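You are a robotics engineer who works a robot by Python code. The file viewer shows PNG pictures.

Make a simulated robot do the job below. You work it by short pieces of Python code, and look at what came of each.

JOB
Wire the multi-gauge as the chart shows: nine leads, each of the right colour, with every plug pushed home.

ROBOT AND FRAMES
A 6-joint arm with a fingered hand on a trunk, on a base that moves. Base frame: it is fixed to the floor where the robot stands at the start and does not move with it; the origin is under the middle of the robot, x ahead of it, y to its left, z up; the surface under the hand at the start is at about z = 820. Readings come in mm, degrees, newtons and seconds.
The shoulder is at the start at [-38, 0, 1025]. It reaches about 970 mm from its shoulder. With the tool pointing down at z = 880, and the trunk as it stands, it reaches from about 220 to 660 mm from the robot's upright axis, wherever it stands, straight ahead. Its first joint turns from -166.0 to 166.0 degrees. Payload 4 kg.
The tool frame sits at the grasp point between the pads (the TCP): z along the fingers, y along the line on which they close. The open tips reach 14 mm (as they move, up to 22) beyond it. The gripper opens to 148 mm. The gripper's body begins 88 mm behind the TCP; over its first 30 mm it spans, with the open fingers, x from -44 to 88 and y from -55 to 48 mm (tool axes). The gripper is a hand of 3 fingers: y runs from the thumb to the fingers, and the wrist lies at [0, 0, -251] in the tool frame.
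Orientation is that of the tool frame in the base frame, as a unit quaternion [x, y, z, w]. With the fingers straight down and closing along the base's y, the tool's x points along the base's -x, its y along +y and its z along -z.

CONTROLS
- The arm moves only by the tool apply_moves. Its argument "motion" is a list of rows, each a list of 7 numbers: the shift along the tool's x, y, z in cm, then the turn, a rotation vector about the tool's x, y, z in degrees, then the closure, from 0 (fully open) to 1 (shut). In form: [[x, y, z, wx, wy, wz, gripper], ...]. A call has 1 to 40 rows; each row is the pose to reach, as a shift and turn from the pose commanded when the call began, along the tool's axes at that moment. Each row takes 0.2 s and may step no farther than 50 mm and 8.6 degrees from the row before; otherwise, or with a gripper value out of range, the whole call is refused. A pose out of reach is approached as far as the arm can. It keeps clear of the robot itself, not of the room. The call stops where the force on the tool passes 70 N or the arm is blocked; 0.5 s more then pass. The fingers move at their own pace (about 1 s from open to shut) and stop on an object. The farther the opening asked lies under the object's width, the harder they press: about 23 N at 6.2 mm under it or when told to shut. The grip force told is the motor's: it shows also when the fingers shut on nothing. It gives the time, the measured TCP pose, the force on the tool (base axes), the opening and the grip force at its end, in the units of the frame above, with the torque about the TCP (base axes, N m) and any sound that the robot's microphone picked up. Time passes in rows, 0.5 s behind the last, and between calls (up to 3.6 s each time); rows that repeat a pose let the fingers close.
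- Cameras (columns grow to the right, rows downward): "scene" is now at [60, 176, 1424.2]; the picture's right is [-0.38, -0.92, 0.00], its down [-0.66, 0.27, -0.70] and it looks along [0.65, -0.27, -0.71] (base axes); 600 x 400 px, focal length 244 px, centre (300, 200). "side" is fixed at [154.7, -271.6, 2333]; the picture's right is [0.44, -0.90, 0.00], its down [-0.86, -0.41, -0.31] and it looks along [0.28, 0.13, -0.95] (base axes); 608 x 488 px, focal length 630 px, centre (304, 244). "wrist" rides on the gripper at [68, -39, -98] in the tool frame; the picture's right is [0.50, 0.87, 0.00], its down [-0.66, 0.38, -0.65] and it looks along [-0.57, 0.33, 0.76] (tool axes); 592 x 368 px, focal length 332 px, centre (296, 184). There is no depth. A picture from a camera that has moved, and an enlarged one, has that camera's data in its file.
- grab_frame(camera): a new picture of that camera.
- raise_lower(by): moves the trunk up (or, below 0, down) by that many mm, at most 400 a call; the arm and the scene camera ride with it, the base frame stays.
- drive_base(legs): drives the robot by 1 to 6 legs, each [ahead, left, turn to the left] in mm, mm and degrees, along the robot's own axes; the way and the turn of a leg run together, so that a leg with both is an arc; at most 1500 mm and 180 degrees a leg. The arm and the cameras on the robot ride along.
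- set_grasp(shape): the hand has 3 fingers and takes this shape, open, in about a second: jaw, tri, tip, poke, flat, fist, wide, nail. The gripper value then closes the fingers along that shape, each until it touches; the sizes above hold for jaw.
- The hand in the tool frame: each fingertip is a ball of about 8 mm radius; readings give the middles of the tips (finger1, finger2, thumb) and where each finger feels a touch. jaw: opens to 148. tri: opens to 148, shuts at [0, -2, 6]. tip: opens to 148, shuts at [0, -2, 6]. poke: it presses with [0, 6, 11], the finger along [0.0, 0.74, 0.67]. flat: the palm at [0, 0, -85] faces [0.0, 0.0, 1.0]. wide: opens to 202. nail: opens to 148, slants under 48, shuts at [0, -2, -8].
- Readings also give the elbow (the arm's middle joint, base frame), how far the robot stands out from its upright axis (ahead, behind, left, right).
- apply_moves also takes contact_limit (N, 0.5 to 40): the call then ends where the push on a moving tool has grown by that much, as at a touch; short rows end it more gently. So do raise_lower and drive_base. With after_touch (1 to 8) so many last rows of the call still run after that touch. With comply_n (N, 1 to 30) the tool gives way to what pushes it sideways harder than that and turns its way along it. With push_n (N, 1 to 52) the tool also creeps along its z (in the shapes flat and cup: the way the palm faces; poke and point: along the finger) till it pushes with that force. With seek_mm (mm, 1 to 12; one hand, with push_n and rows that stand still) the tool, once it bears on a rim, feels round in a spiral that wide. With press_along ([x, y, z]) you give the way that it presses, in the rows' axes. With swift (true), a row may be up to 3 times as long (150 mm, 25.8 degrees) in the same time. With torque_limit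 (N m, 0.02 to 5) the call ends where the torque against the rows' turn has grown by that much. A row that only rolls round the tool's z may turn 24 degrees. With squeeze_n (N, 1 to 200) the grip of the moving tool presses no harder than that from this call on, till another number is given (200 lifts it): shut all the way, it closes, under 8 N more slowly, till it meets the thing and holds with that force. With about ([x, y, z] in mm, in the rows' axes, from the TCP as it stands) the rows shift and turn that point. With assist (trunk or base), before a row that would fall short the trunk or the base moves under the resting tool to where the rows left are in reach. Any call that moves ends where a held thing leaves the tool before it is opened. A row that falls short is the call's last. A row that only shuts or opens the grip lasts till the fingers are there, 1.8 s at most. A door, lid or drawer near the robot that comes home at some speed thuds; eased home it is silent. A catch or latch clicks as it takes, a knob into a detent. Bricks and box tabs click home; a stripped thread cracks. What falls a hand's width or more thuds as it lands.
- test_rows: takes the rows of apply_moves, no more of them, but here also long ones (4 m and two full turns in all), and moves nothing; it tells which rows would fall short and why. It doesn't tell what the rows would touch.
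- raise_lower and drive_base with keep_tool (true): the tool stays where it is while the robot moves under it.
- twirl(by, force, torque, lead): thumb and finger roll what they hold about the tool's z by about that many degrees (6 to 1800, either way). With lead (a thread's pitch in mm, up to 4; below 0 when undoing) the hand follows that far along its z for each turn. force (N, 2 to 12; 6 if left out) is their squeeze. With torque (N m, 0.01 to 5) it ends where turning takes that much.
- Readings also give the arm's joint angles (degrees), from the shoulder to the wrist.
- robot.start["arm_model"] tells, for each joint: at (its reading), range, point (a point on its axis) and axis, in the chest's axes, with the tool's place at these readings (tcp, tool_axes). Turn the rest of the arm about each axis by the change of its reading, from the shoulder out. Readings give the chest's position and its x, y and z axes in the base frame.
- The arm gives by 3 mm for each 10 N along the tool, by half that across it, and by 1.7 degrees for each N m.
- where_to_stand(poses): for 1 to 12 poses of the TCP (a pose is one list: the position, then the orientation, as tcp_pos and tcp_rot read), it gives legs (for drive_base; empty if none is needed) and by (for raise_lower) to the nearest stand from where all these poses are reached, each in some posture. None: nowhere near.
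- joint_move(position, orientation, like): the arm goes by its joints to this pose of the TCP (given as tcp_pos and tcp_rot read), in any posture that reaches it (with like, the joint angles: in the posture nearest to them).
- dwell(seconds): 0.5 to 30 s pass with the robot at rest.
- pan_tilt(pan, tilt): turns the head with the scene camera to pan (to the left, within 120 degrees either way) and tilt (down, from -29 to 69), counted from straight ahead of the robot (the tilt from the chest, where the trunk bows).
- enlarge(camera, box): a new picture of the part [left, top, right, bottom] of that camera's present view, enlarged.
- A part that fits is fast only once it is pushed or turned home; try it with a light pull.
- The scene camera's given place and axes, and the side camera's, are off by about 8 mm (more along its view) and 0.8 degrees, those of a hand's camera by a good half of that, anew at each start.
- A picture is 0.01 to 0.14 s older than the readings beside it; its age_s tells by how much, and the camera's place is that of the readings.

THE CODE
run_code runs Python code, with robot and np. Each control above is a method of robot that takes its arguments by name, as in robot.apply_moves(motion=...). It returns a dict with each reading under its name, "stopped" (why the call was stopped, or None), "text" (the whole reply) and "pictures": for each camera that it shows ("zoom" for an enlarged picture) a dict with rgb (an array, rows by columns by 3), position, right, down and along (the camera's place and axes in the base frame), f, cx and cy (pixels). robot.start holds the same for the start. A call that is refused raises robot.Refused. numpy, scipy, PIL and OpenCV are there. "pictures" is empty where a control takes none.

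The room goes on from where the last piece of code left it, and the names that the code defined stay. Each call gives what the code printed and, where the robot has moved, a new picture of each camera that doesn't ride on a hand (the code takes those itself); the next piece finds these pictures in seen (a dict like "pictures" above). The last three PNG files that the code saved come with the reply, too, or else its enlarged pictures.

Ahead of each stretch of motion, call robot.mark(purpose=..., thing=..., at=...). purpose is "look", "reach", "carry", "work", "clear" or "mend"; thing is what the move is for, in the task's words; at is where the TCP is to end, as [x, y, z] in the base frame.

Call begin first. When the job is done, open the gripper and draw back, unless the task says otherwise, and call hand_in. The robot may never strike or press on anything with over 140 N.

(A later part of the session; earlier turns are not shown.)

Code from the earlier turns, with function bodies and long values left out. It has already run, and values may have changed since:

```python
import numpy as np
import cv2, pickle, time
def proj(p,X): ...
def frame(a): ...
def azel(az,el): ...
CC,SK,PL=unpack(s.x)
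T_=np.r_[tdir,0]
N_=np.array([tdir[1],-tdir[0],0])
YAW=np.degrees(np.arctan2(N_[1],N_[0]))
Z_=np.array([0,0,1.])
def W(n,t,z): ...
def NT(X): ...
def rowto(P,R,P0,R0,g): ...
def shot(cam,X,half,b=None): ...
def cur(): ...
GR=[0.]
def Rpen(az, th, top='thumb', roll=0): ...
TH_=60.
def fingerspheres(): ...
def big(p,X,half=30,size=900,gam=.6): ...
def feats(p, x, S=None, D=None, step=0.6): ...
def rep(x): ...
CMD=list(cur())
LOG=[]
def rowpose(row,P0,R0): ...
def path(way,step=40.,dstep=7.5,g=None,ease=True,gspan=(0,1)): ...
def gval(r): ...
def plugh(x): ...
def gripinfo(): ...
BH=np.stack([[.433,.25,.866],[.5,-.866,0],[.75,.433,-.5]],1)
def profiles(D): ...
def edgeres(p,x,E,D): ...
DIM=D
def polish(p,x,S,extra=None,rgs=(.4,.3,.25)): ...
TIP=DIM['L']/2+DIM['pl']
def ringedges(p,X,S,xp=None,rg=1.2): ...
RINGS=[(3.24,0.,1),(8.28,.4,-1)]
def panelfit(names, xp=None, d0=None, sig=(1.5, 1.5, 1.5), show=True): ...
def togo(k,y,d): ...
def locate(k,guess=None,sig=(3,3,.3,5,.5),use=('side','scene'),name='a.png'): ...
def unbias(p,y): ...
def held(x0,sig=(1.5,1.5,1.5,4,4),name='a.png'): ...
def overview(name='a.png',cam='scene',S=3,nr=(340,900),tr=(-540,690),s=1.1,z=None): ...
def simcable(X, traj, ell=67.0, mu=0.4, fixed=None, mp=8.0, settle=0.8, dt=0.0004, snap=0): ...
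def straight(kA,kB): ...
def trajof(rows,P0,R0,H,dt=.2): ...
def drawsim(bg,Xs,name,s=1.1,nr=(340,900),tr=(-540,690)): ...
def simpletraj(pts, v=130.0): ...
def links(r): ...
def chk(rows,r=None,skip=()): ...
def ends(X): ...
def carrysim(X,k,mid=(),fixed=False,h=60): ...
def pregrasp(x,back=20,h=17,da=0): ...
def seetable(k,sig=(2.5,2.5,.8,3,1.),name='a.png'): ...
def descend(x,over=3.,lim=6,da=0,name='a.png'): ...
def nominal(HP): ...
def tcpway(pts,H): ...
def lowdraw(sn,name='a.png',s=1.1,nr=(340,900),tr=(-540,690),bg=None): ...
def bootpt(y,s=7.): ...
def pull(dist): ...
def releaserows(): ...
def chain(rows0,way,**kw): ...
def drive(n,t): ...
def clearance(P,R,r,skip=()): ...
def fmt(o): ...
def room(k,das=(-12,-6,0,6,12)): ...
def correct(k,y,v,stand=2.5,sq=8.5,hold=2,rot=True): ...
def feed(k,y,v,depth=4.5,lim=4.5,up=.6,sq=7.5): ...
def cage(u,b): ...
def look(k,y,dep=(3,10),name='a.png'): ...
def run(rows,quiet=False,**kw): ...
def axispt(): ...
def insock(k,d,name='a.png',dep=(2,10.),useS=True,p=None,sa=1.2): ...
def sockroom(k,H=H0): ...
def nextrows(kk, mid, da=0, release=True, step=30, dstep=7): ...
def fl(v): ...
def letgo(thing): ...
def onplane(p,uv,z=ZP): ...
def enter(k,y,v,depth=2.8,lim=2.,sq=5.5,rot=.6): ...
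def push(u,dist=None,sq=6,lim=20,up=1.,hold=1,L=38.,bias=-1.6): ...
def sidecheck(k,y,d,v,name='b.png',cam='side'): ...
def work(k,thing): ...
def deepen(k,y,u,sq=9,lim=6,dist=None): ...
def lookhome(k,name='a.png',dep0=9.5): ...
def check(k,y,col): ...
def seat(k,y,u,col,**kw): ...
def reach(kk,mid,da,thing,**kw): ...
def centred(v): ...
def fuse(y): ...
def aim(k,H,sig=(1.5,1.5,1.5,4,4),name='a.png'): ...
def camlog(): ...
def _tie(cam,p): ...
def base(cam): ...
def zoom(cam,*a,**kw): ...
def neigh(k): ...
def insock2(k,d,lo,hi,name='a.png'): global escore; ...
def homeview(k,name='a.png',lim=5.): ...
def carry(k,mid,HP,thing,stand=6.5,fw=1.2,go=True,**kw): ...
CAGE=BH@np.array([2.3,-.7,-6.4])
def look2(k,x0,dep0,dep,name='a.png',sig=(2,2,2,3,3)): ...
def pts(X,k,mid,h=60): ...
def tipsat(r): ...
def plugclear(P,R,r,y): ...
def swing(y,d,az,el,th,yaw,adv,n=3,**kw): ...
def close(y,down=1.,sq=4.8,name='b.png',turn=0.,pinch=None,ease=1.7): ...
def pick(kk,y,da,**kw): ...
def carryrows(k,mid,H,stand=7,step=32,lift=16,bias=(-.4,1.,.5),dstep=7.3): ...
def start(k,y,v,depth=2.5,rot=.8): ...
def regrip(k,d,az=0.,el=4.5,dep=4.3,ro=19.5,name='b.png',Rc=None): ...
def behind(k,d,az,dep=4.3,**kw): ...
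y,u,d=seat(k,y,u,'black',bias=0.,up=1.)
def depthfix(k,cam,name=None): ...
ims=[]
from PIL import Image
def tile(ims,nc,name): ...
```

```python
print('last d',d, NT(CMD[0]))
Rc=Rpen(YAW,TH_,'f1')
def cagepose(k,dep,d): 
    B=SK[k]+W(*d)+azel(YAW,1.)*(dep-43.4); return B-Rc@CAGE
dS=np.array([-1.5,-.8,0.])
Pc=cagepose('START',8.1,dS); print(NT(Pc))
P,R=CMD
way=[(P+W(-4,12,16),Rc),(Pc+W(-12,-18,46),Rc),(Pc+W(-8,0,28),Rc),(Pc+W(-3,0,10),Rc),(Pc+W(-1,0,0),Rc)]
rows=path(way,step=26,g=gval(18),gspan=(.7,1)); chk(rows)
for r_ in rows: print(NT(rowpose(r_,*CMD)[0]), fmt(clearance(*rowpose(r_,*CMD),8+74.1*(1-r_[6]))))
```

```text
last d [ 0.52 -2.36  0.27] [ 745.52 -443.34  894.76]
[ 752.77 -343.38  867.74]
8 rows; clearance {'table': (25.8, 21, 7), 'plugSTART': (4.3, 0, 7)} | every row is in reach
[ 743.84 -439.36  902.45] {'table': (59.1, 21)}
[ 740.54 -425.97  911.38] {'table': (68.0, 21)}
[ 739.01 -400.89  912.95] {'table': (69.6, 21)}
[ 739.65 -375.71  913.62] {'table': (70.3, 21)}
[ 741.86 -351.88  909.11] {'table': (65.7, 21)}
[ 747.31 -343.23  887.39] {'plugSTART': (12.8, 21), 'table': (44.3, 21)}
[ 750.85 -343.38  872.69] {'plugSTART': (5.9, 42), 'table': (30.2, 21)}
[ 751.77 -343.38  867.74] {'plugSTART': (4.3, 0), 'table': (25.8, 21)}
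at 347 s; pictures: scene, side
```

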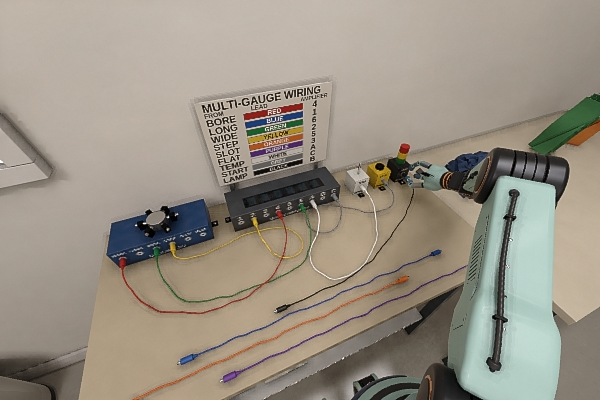

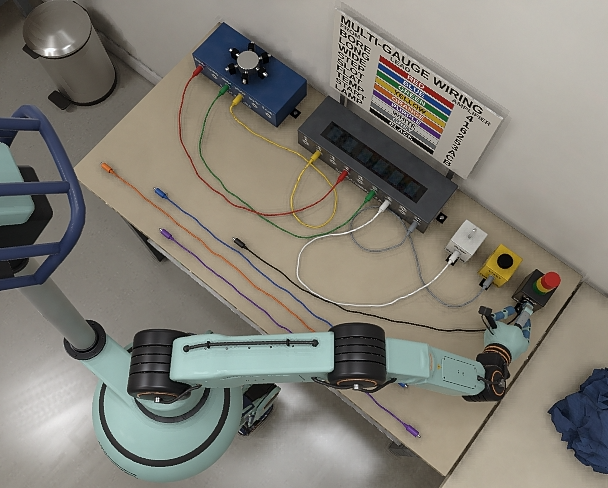

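```python
dS=np.array([-1.2,-1.2,0.]); Pc=cagepose('START',8.1,dS)
way=[(P+W(-4,12,16),Rc),(Pc+W(-12,-18,46),Rc),(Pc+W(-8,0,28),Rc),(Pc+W(-3,0,10),Rc),(Pc+W(-1,0,0),Rc)]
rows=path(way,step=21,g=gval(17.5),gspan=(.7,1)); chk(rows)
robot.mark(purpose='mend',thing='grey plug at START (not fully home)',at=fl(Pc))
r=run(rows)
y,u,d,b=look2('START',np.r_[SK['START']+W(*dS)+N_*(8.1-TIP),YAW,1.],8.1,(6,10))
```

```text
10 rows; clearance {'table': (26.0, 21, 9), 'plugSTART': (3.9, 0, 9)} | every row is in reach
t 349.5 ntz [ 753.11 -343.84  868.  ] err [ 1.04 -0.06  0.26] [ 0.05 -0.09 -0.15] F [-0.95  1.01 -0.7 ] gap 19.3 gf 0.3 stop   
 plug c [ 776.62 -344.23  861.3 ] az -2.3 el 0.7 tip [ 799.5  -345.14  861.59] sc 80.3 res 0.042 244 in hand [23.5  -0.33 -6.73] [-2.13  0.61]
 panel shift [-0.74 -1.72 -0.48] sd [0.86 0.5  0.74] {'START': [(0, 0, None), (34, 34, -0.01)]}
 in socket START: depth 9.3 az 1.4 el 6.6 (touch [0. 2.]) off [ 0.04 -0.11] score 83/138 in hand [24.52 -1.39 -8.24]
 boot in hand [  4.16  -1.94 -10.56]
at 349 s; pictures: scene, side, a.png
```

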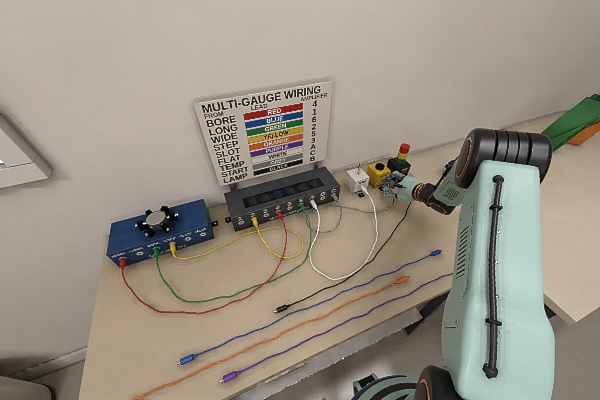

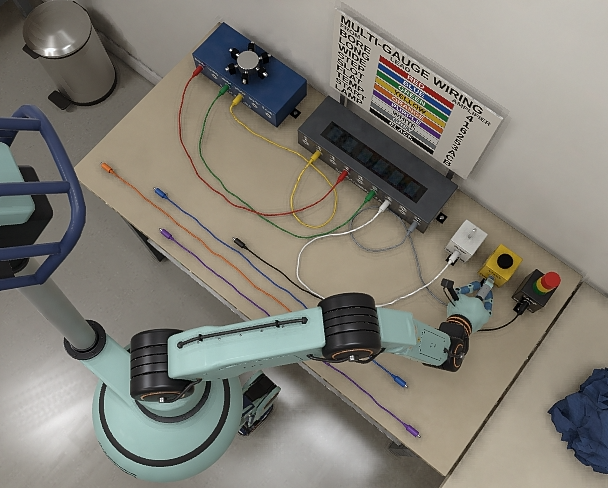

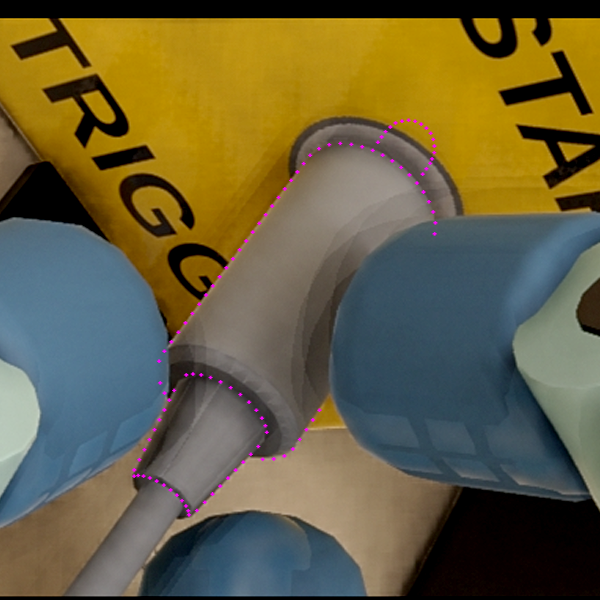

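```python
u=np.array([8.2,0,1.,0,0]); b=np.array([3.,-.3,-7.2])
cage(u,b)
y,u,d,b=look2('START',np.r_[SK['START']+W(*d)+N_*(8.2-TIP),YAW,1.],8.2,(6,10))
```

```text
t 351.4 ntz [ 754.04 -342.5   867.  ] err [-0.23  0.87  0.06] [ 0.1  -0.1  -0.25] F [-4.33 -0.78  2.8 ] gap 1.8 gf 5.0 stop   
 tips(fw,left,up) [[8.4, -0.8, 2.8], [3.2, -10.3, -7.7], [3.0, 7.5, -7.1]] sep 17.8 touch [[11.8, 0.6, -2.2], [3.8, -4.2, -9.0], [5.4, 2.2, -7.0]] gf 5.0
 plug c [ 777.59 -343.18  861.19] az -3.2 el -1.1 tip [ 800.44 -344.47  860.73] sc 47.2 res 0.04 150 in hand [23.54 -0.58 -5.85] [-2.98 -1.23]
 panel shift [ 0.18 -0.81 -0.7 ] sd [0.62 0.39 0.51] {'START': [(0, 0, None), (47, 47, -0.02)]}
 in socket START: depth 8.7 az -0.9 el 2.4 (touch [-1.   3.9]) off [ 0.2  -0.16] score 41/72 in hand [23.83 -1.08 -6.53]
 boot in hand [ 3.35 -0.87 -7.35]
at 351 s; pictures: scene, side, a.png
```

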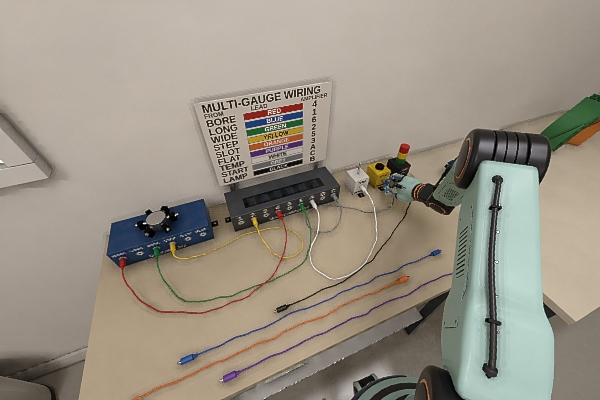

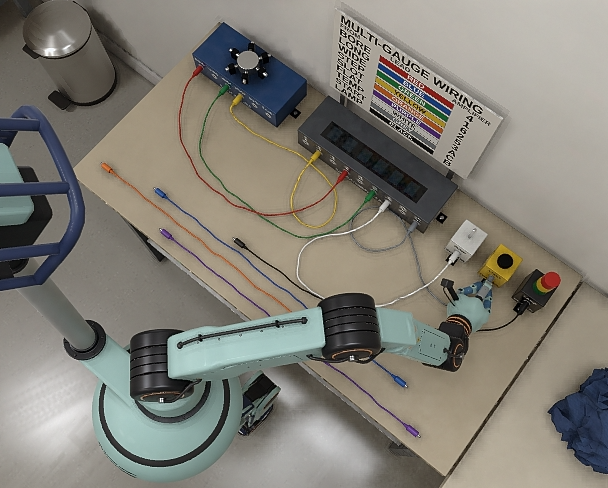

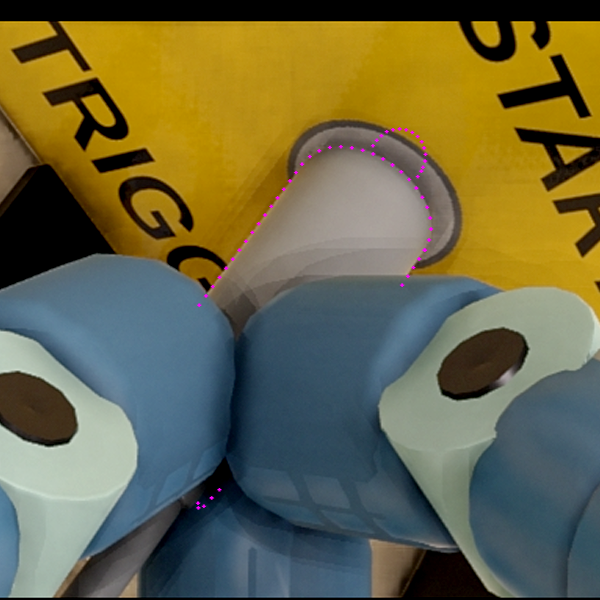

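```python
robot.mark(purpose='work',thing='grey plug at START: press home',at=fl(CMD[0]+N_*7))
u=np.array([8.3,-.3,1.5,0,0])
r=push(u,bias=-.3,up=.8)
y,u,d=lookhome('START')
im=depthfix('START','side'); Image.fromarray(im).save('b.png')
```

```text
t 352.7 ntz [ 756.64 -345.4   868.7 ] err [-4.7  -1.52  0.63] [ 0.14  0.23 -0.27] F [-13.9    0.22   1.9 ] gap 1.5 gf 5.0 stop   
 tips(fw,left,up) [[6.5, 1.3, 2.3], [2.5, -8.4, -8.3], [2.7, 8.2, -7.3]] sep 16.6 touch [None, [5.5, -4.7, -11.5], [5.4, 3.9, -8.4]] gf 5.0
 dist 7.1 heard None
 plug c [ 778.54 -344.81  860.47] az -2.4 el -1.6 tip [ 801.41 -345.77  859.83] sc 43.0 res 0.042 131 in hand [21.93  0.67 -8.14] [-2.13 -1.37]
 panel shift [ 0.22 -1.44 -0.69] sd [0.6  0.37 0.53] {'START': [(0, 0, None), (47, 47, -0.02)]}
 in socket START: depth 8.8 az 1.7 el 2.6 (touch [2.1 4.8]) off [ 0.15 -0.11] score 40/71 in hand [21.36  0.49 -8.1 ]
START side ring beyond face [-1.51  0.45  0.  ] face [ 1.45 -0.58  0.26] az -2.4 el -1.0 n 24 28 sc 77.9
at 353 s; pictures: scene, side, a.png, b.png
```

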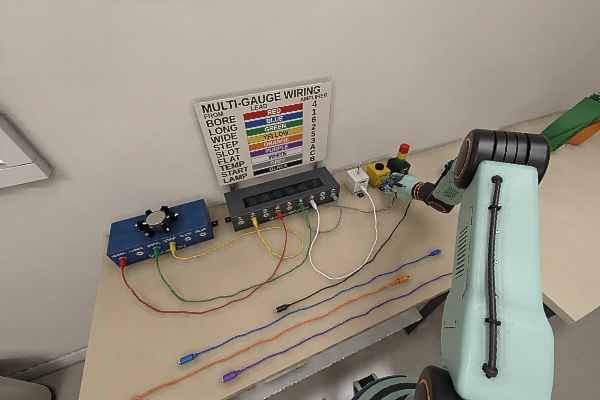

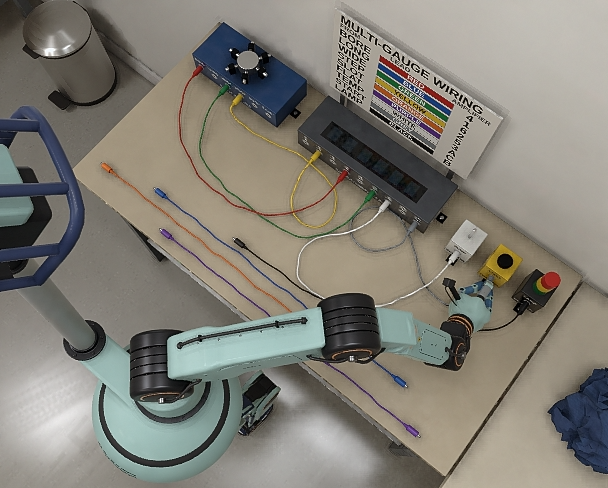

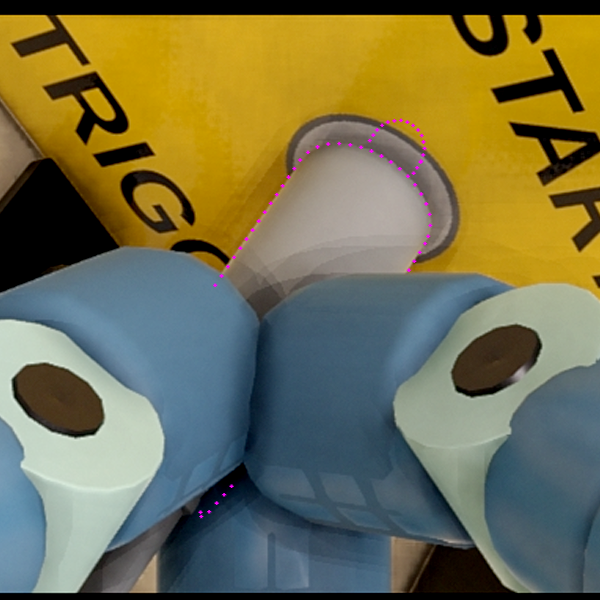

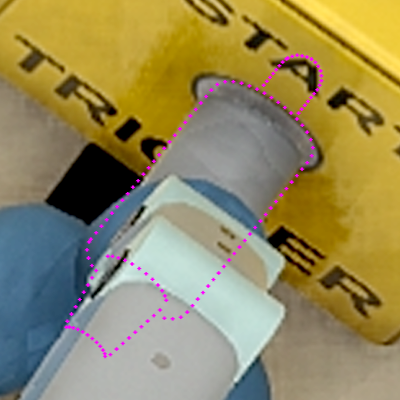

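```python
def rawcrop(cam,X,half,size=500):
    p=shot(cam,X,half); uv=proj(p,X); w=(np.asarray(X)-p['position'])@p['along']; hp=half*p['f']/w
    M=np.array([[size/2/hp,0,size/2-uv[0]*size/2/hp],[0,size/2/hp,size/2-uv[1]*size/2/hp]])
    return cv2.warpAffine(p['rgb'],M,(size,size),flags=cv2.INTER_CUBIC)
ims=[rawcrop(c,SK[k]-N_*3,15) for c in('side','scene') for k in('START','TEMP','C')]+[rawcrop('wrist',SK['START']-N_*2,14)]
tile(ims,3,'a.png')
```

```text
at 353 s; pictures: a.png
```

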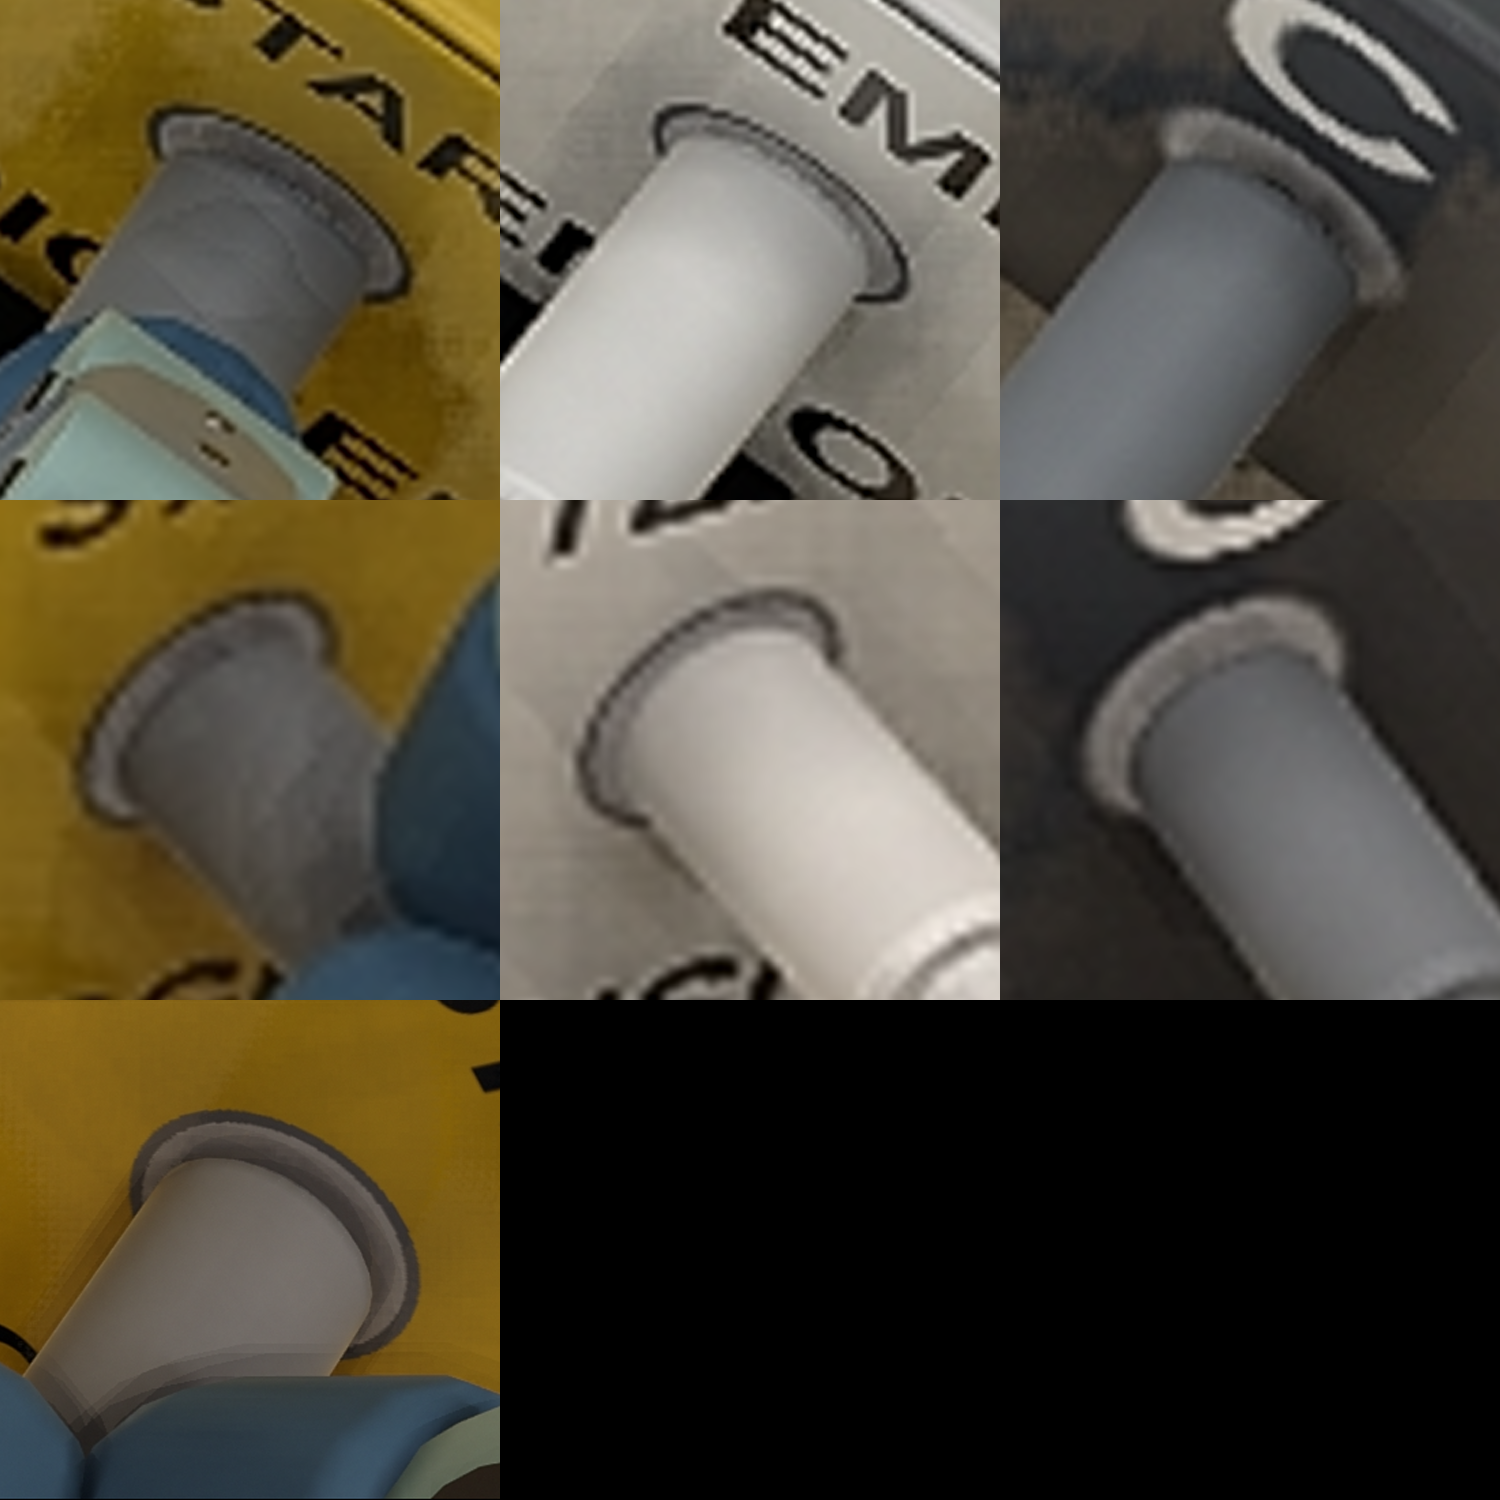

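```python
def overlay(cam,k,dep,az=0,el=1,d=(0,0,0),size=600,half=20):
    X=SK[k]+W(*d); a=azel(YAW+az,el); x=np.r_[X+N_*(dep-9.4)-a*13.5,YAW+az,el]
    p=shot(cam,X-N_*6,half); q,im=big(p,X-N_*6,half,size); Lp,Nn,I,kk=feats(q,x,fingerspheres(),step=1.); a,e1,e2=frame(a)
    for uu in proj(q,x[:3]+Lp@np.stack([a,e1,e2])): cv2.circle(im,tuple(int(v) for v in (uu-.5)*16),16,(255,0,255),-1,cv2.LINE_AA,4)
    th=np.linspace(0,2*np.pi,50)
    for r0,dn,sg in RINGS[1:]:
        for uu in proj(q,X+N_*dn+r0*(np.outer(np.cos(th),T_)+np.outer(np.sin(th),Z_))): cv2.circle(im,tuple(int(v) for v in (uu-.5)*16),16,(0,255,0),-1,cv2.LINE_AA,4)
    return im
tile([overlay('side','START',9.4,half=14),overlay('scene','START',9.4,half=14),overlay('wrist','START',9.4,d=d,half=14),overlay('side','START',8.1,half=14),overlay('scene','START',8.1,half=14),overlay('wrist','START',8.1,d=d,half=14)],3,'a.png')
for l in LOG:
    if l[1][0]>745 and (abs(l[1][1]+120)<8 or abs(l[1][1]+343)<8): print(l[0],l[1],l[2],(l[4] or '')[:30])
```

```text
38.9 [ 756.2 -120.7  872.2] [-1.62 -1.36  0.99] 
39.8 [ 759.89 -118.43  873.7 ] [-1.05 -0.89  1.25] 
41.8 [ 762.43 -118.77  870.6 ] [-0.   -1.24  0.45] stopped in row 7: the force on
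43.2 [ 764.98 -118.29  871.1 ] [-0.   -0.76  0.95] stopped in row 5: the force on
44.9 [ 766.94 -119.69  870.6 ] [ 0.   -2.16 -0.15] stopped in row 6: the force on
45.9 [ 766.38 -118.59  873.7 ] [-1.06 -2.06  0.15] 
48.0 [ 777.13 -118.5   874.7 ] [-0.81 -1.97  0.25] 
49.3 [ 761.06 -118.16  878.5 ] [ 0.11 -1.63  0.05] 
50.4 [ 762.09 -119.56  865.4 ] [ 1.15 -1.73 -0.65] 
51.7 [ 762.75 -119.31  866.1 ] [ 1.81 -1.48  0.05] 
53.8 [ 768.22 -118.99  869.9 ] [-2.22 -1.16  0.65] 
54.9 [ 766.74 -118.81  870.  ] [-2.7  -0.98  0.25] 
56.0 [ 767.24 -118.29  869.9 ] [-3.7  -1.06 -2.45] 
58.3 [ 771.57 -118.85  873.1 ] [-4.37 -1.61 -0.25] 
59.7 [ 769.03 -117.58  871.8 ] [ 1.58 -0.35 -0.55] 
60.6 [ 767.06 -118.85  871.5 ] [ 2.12 -1.61 -0.85] 
62.3 [ 754.12 -118.3   881.6 ] [-0.83 -1.07 -0.75] 
257.2 [ 755.9  -341.67  871.7 ] [ 2.22  0.11 -0.92] 
258.6 [ 763.01 -342.72  871.3 ] [ 0.56  0.97 -0.18] 
260.5 [ 767.34 -343.27  870.2 ] [ 0.    0.74 -0.88] stopped in row 6: the force on
262.0 [ 753.57 -341.79  865.5 ] [ 4.2   0.8  -1.05] 
263.7 [ 750.99 -344.02  867.4 ] [ 0.85  0.56 -1.37] 
265.6 [ 758.69 -343.6   871.  ] [-5.26  0.49 -0.42] 
267.3 [ 754.84 -343.35  870.4 ] [1.88 0.74 0.18] 
268.5 [ 747.25 -344.25  896.2 ] [ 2.29 -0.16 -0.02] 
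349.5 [ 753.11 -343.84  868.  ] [ 1.04 -0.06  0.26] 
351.4 [ 754.04 -342.5   867.  ] [-0.23  0.87  0.06] 
352.7 [ 756.64 -345.4   868.7 ] [-4.7  -1.52  0.63]
at 353 s; pictures: a.png
```

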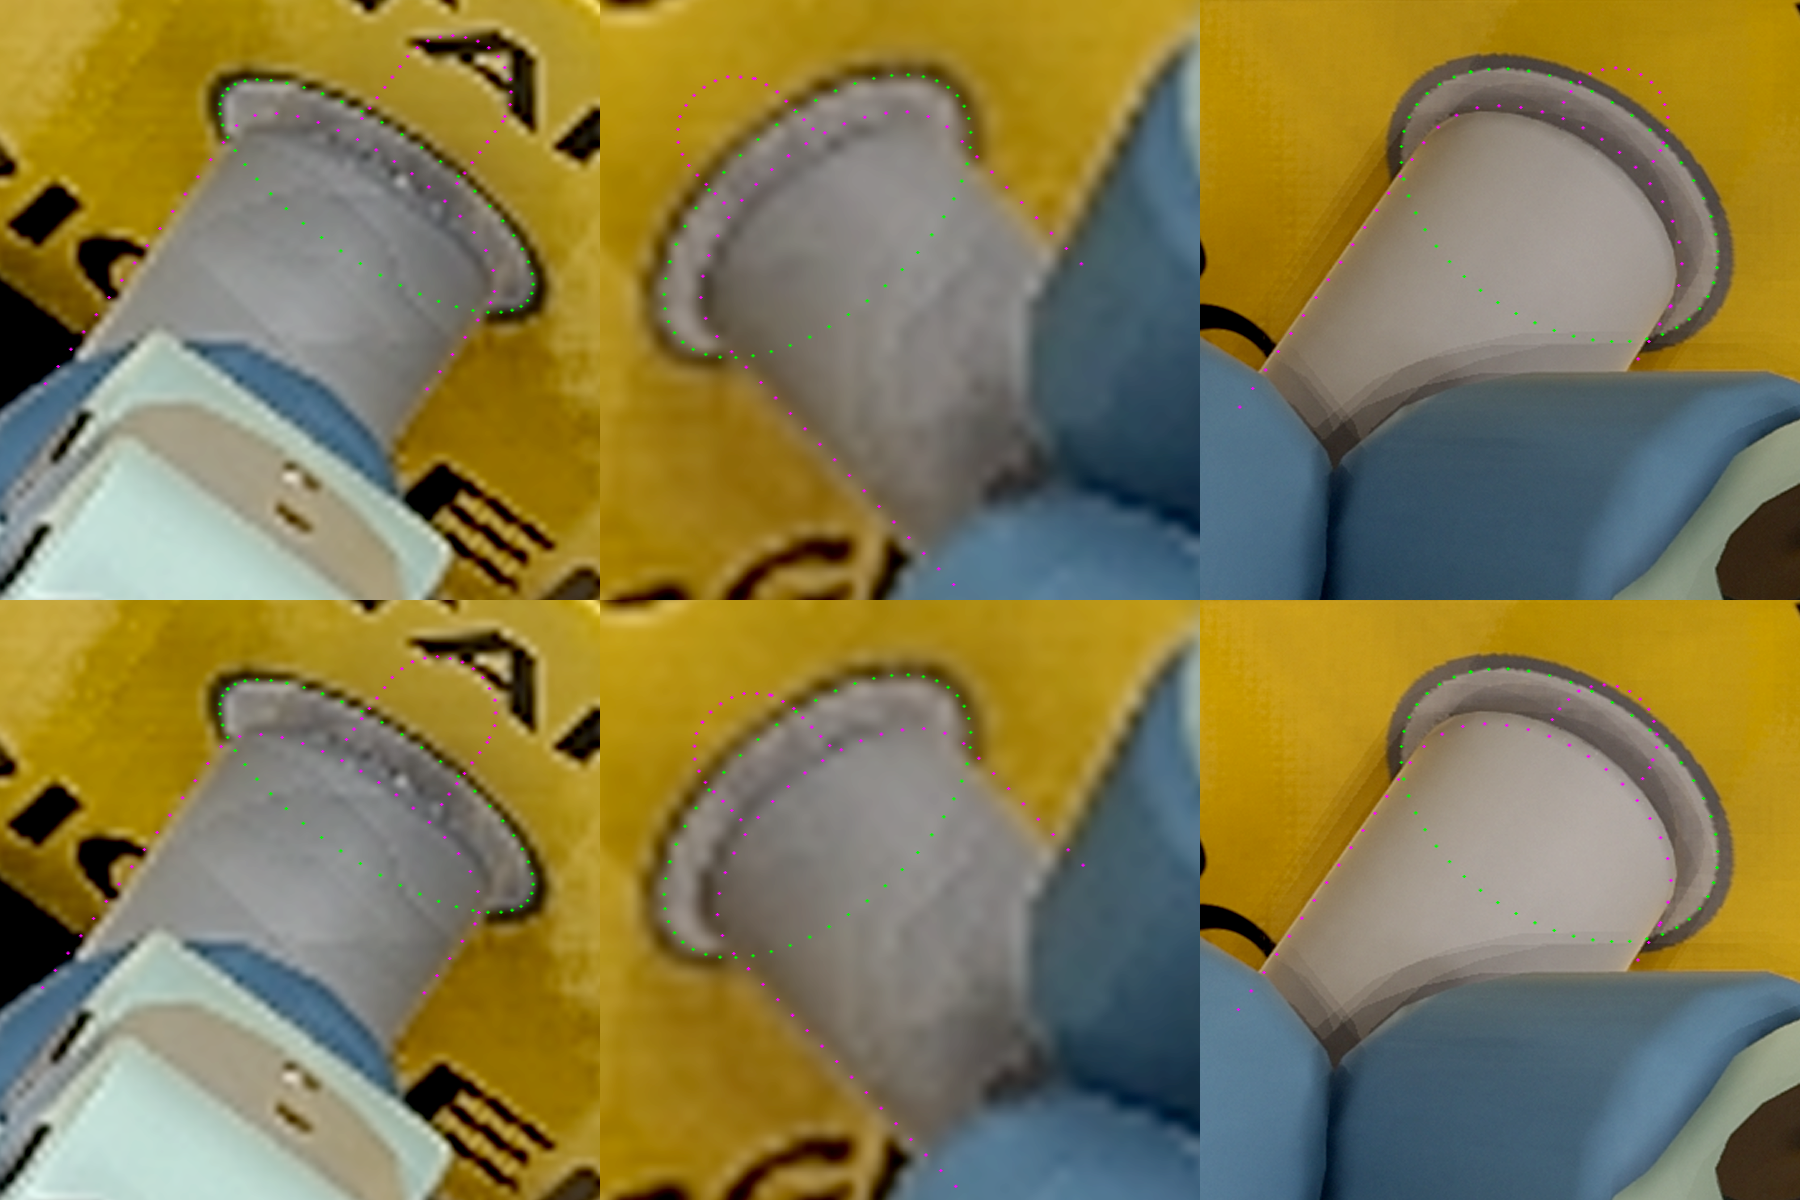

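```python
P,R=CMD
rows=[rowto(P+W(4.2*f,1.0*f,.6*f),R,P,R,1.) for f in(.33,.66,1,1)]
r=run(rows,squeeze_n=8,contact_limit=9); gripinfo(); print(r.get('heard'))
y,u,d=lookhome('START','b.png')
tile([overlay('side','START',9.4,half=14),overlay('scene','START',9.4,half=14),overlay('wrist','START',9.4,d=d,half=14)],3,'a.png')
```

```text
t 353.7 ntz [ 757.89 -345.01  869.5 ] err [-7.66 -2.13  0.83] [ 0.2   0.22 -0.36] F [-19.6    0.05   2.3 ] gap 1.9 gf 5.1 stop   
 tips(fw,left,up) [[5.9, -1.1, 2.5], [2.5, -8.4, -8.3], [3.1, 7.1, -6.4]] sep 15.4 touch [None, [6.3, -6.0, -11.4], [6.2, 5.2, -7.6]] gf 5.1
None
 plug c [ 778.61 -344.82  861.93] az -3.5 el -3.0 tip [ 801.44 -346.22  860.74] sc 39.6 res 0.048 129 in hand [20.75  0.29 -7.49] [-3.14 -2.72]
 panel shift [ 0.57 -1.93  0.27] sd [0.58 0.38 0.51] {'START': [(0, 0, None), (48, 48, -0.02)]}
 in socket START: depth 8.8 az 0.1 el 2.7 (touch [0.4 4.5]) off [ 0.1  -0.09] score 35/61 in hand [20.46 -0.01 -7.95]
at 354 s; pictures: scene, side, b.png, a.png
```

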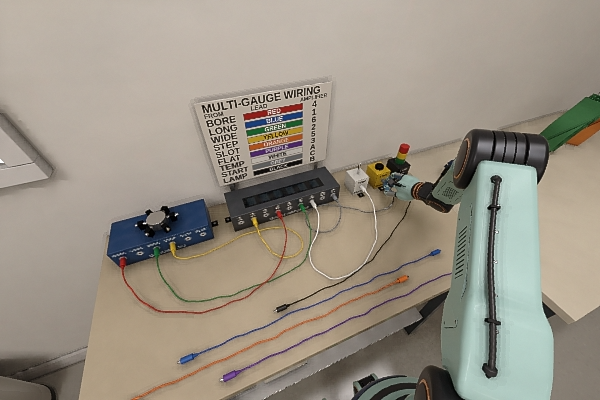

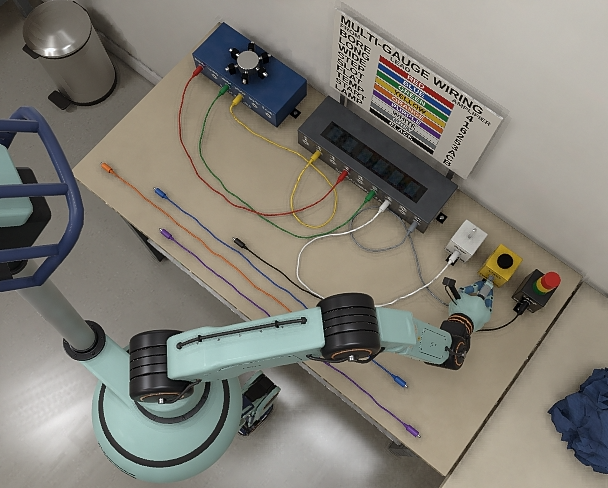

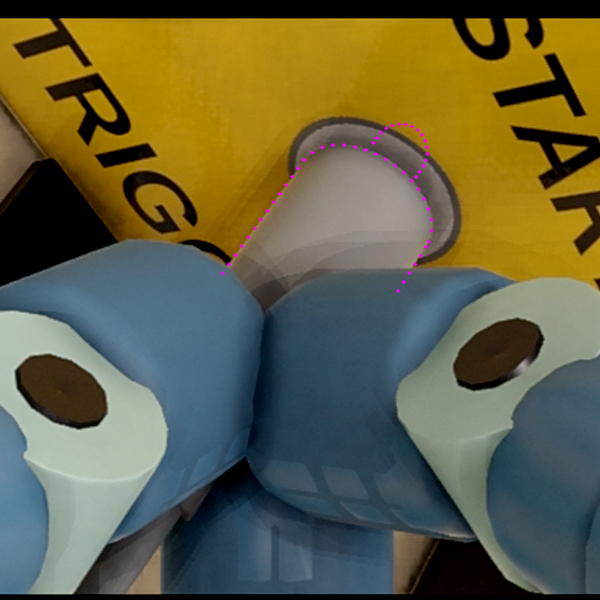

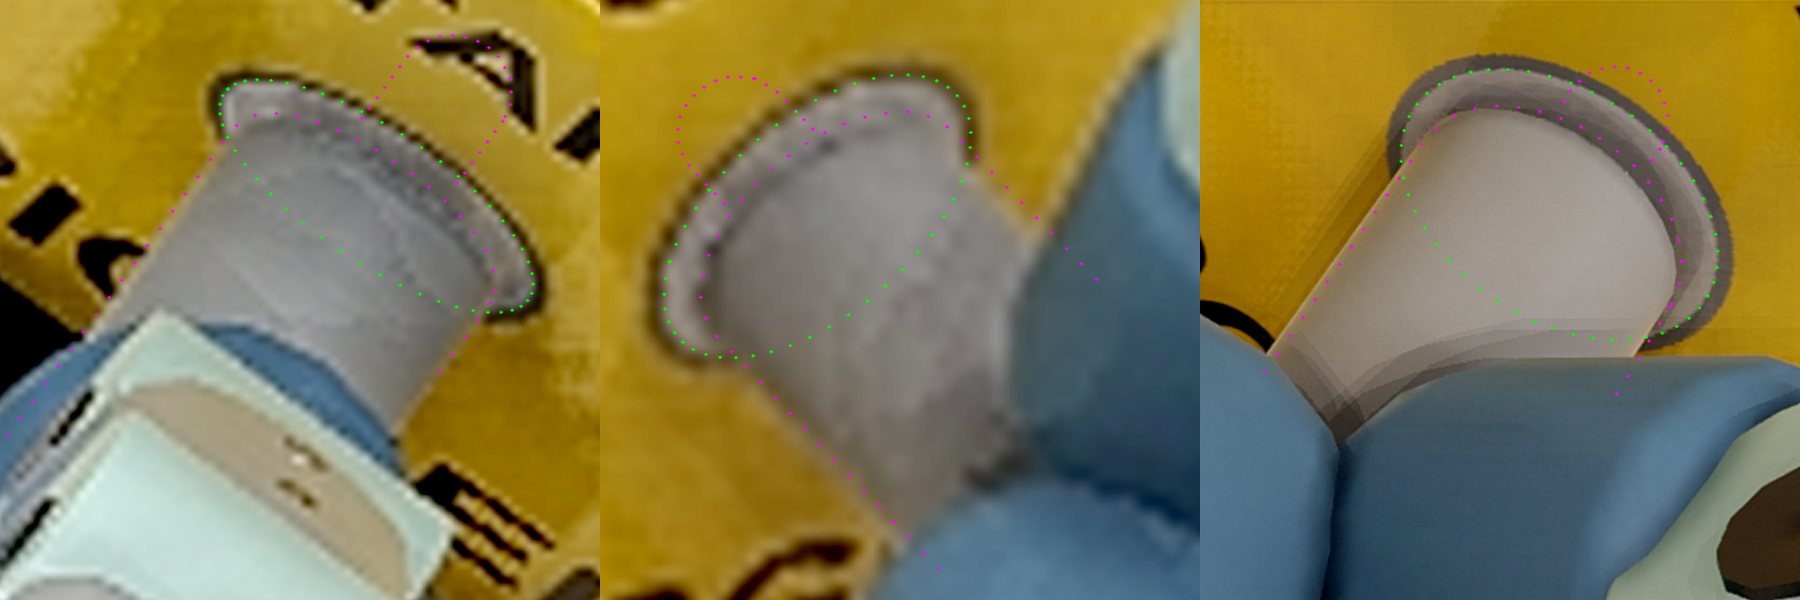

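```python
robot.mark(purpose='work',thing='grey plug at START: light pull',at=fl(CMD[0]-N_*13))
y,u,d=check('START',y,'grey'); gripinfo()
tile([overlay('side','START',9.4,half=14),overlay('scene','START',9.4,half=14),overlay('wrist','START',9.4,d=d,half=14)],3,'a.png')
```

```text
t 355.0 ntz [ 755.   -342.69  868.  ] err [3.03 0.18 0.53] [ 0.05 -0.09 -0.15] F [ 2.19 -0.63  2.1 ] gap 1.2 gf 4.7 stop   
 pull mean F [ 1.95 -0.84  1.89]
 plug c [ 779.17 -343.75  861.15] az -4.4 el -1.3 tip [ 802.   -345.49  860.61] sc 44.5 res 0.034 138 in hand [24.16 -1.   -6.89] [-4.2  -1.42]
 panel shift [ 1.   -1.24 -0.14] sd [0.7  0.44 0.58] {'START': [(0, 0, None), (47, 47, -0.03)]}
 in socket START: depth 8.5 az -3.7 el -0.5 (touch [-2.4 -0.2]) off [ 0.19 -0.24] score 38/64 in hand [23.47 -0.65 -6.34]
{'C': 'grey', '2': 'yellow', 'STEP': 'yellow', 'WIDE': 'green', 'BORE': 'red', '4': 'red', '6': 'green', 'START': 'grey', 'TEMP': 'white', 'A': 'white', 'LAMP': 'black'}
 tips(fw,left,up) [[7.3, -0.2, 2.1], [4.1, -9.4, -6.8], [3.1, 6.6, -5.9]] sep 16.0 touch [None, [4.6, -3.7, -6.7], [4.1, 2.8, -5.5]] gf 4.7
at 355 s; pictures: scene, side, b.png, a.png
```

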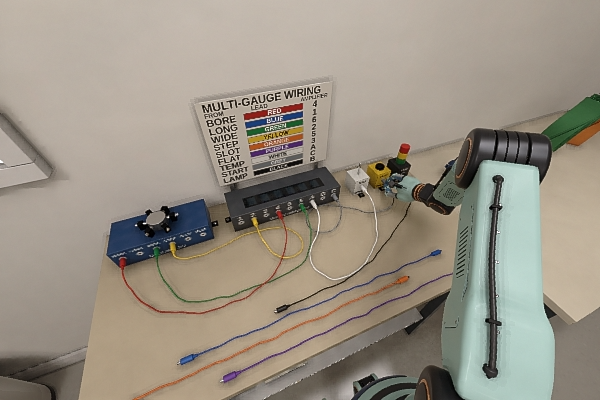

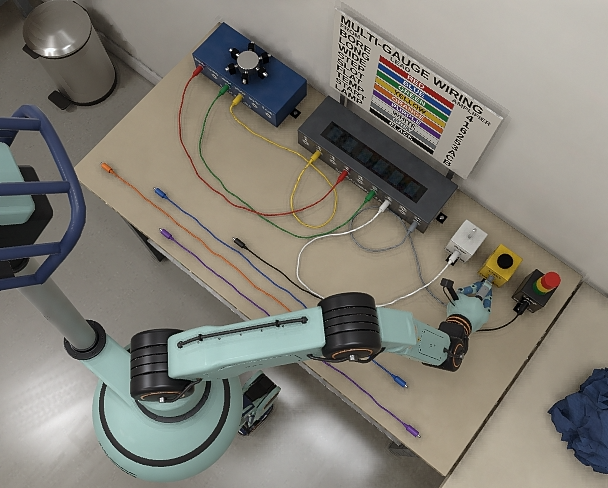

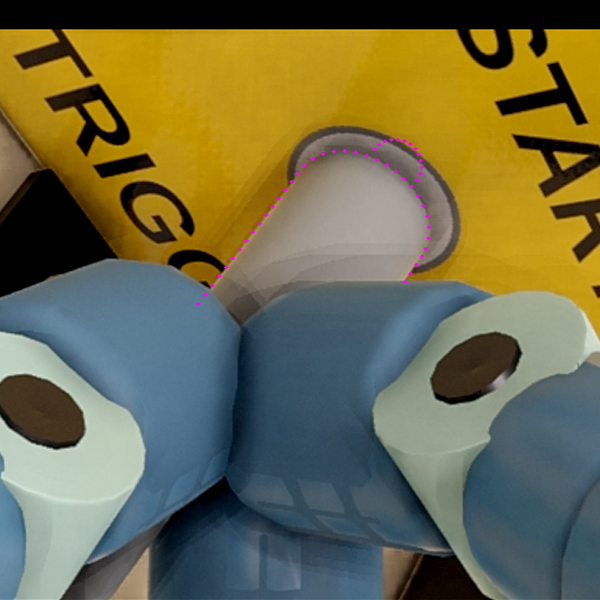

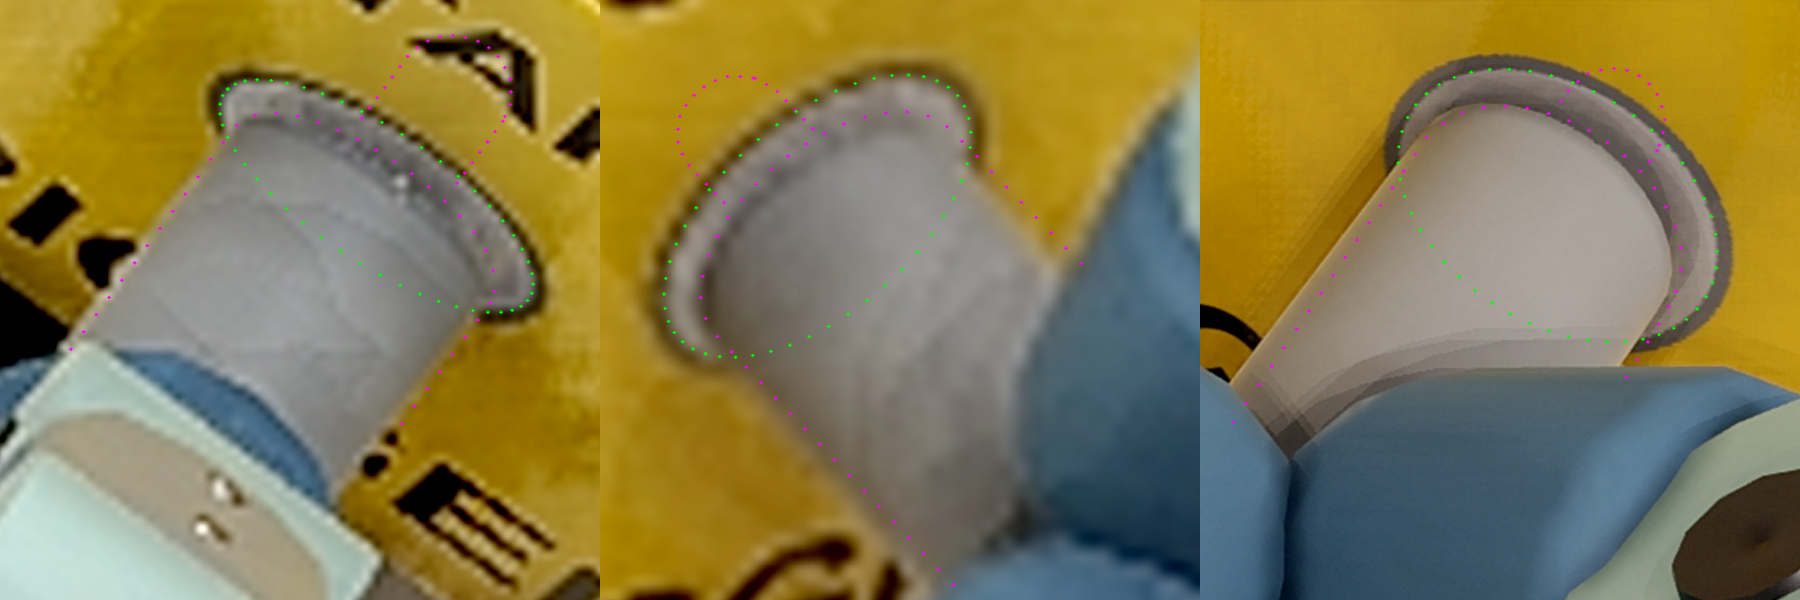

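```python
letgo('grey plug at START')
ims=[depthfix('LAMP','side'),depthfix('LAMP','scene'),depthfix('START','side'),depthfix('START','scene')]
tile(ims,4,'a.png')
tile([overlay('side','START',9.4,half=14),overlay('scene','START',9.4,half=14),overlay('side','LAMP',9.4,half=14)],3,'b.png')
```

```text
t 356.3 ntz [ 744.75 -343.59  893.7 ] err [ 0.77 -0.71  0.23] [ 0.05 -0.09 -0.15] F [0.76 0.27 0.  ] gap 28.3 gf 0.1 stop   
LAMP side ring beyond face [-0.55 -0.92  0.  ] face [1.   1.21 0.31] az 2.8 el 4.4 n 35 40 sc 116.9
LAMP scene ring beyond face [-3.5   2.16  0.  ] face [ 3.09 -1.13  0.28] az -5.8 el 0.6 n 13 20 sc 42.1
START side ring beyond face [-1.23  0.45  0.  ] face [ 1.1  -0.53  0.31] az -1.5 el 0.6 n 22 26 sc 75.7
START scene ring beyond face [-1.26 -1.49  0.  ] face [1.35 2.27 0.2 ] az -0.4 el -2.1 n 20 22 sc 69.6
at 356 s; pictures: scene, side, a.png, b.png
```

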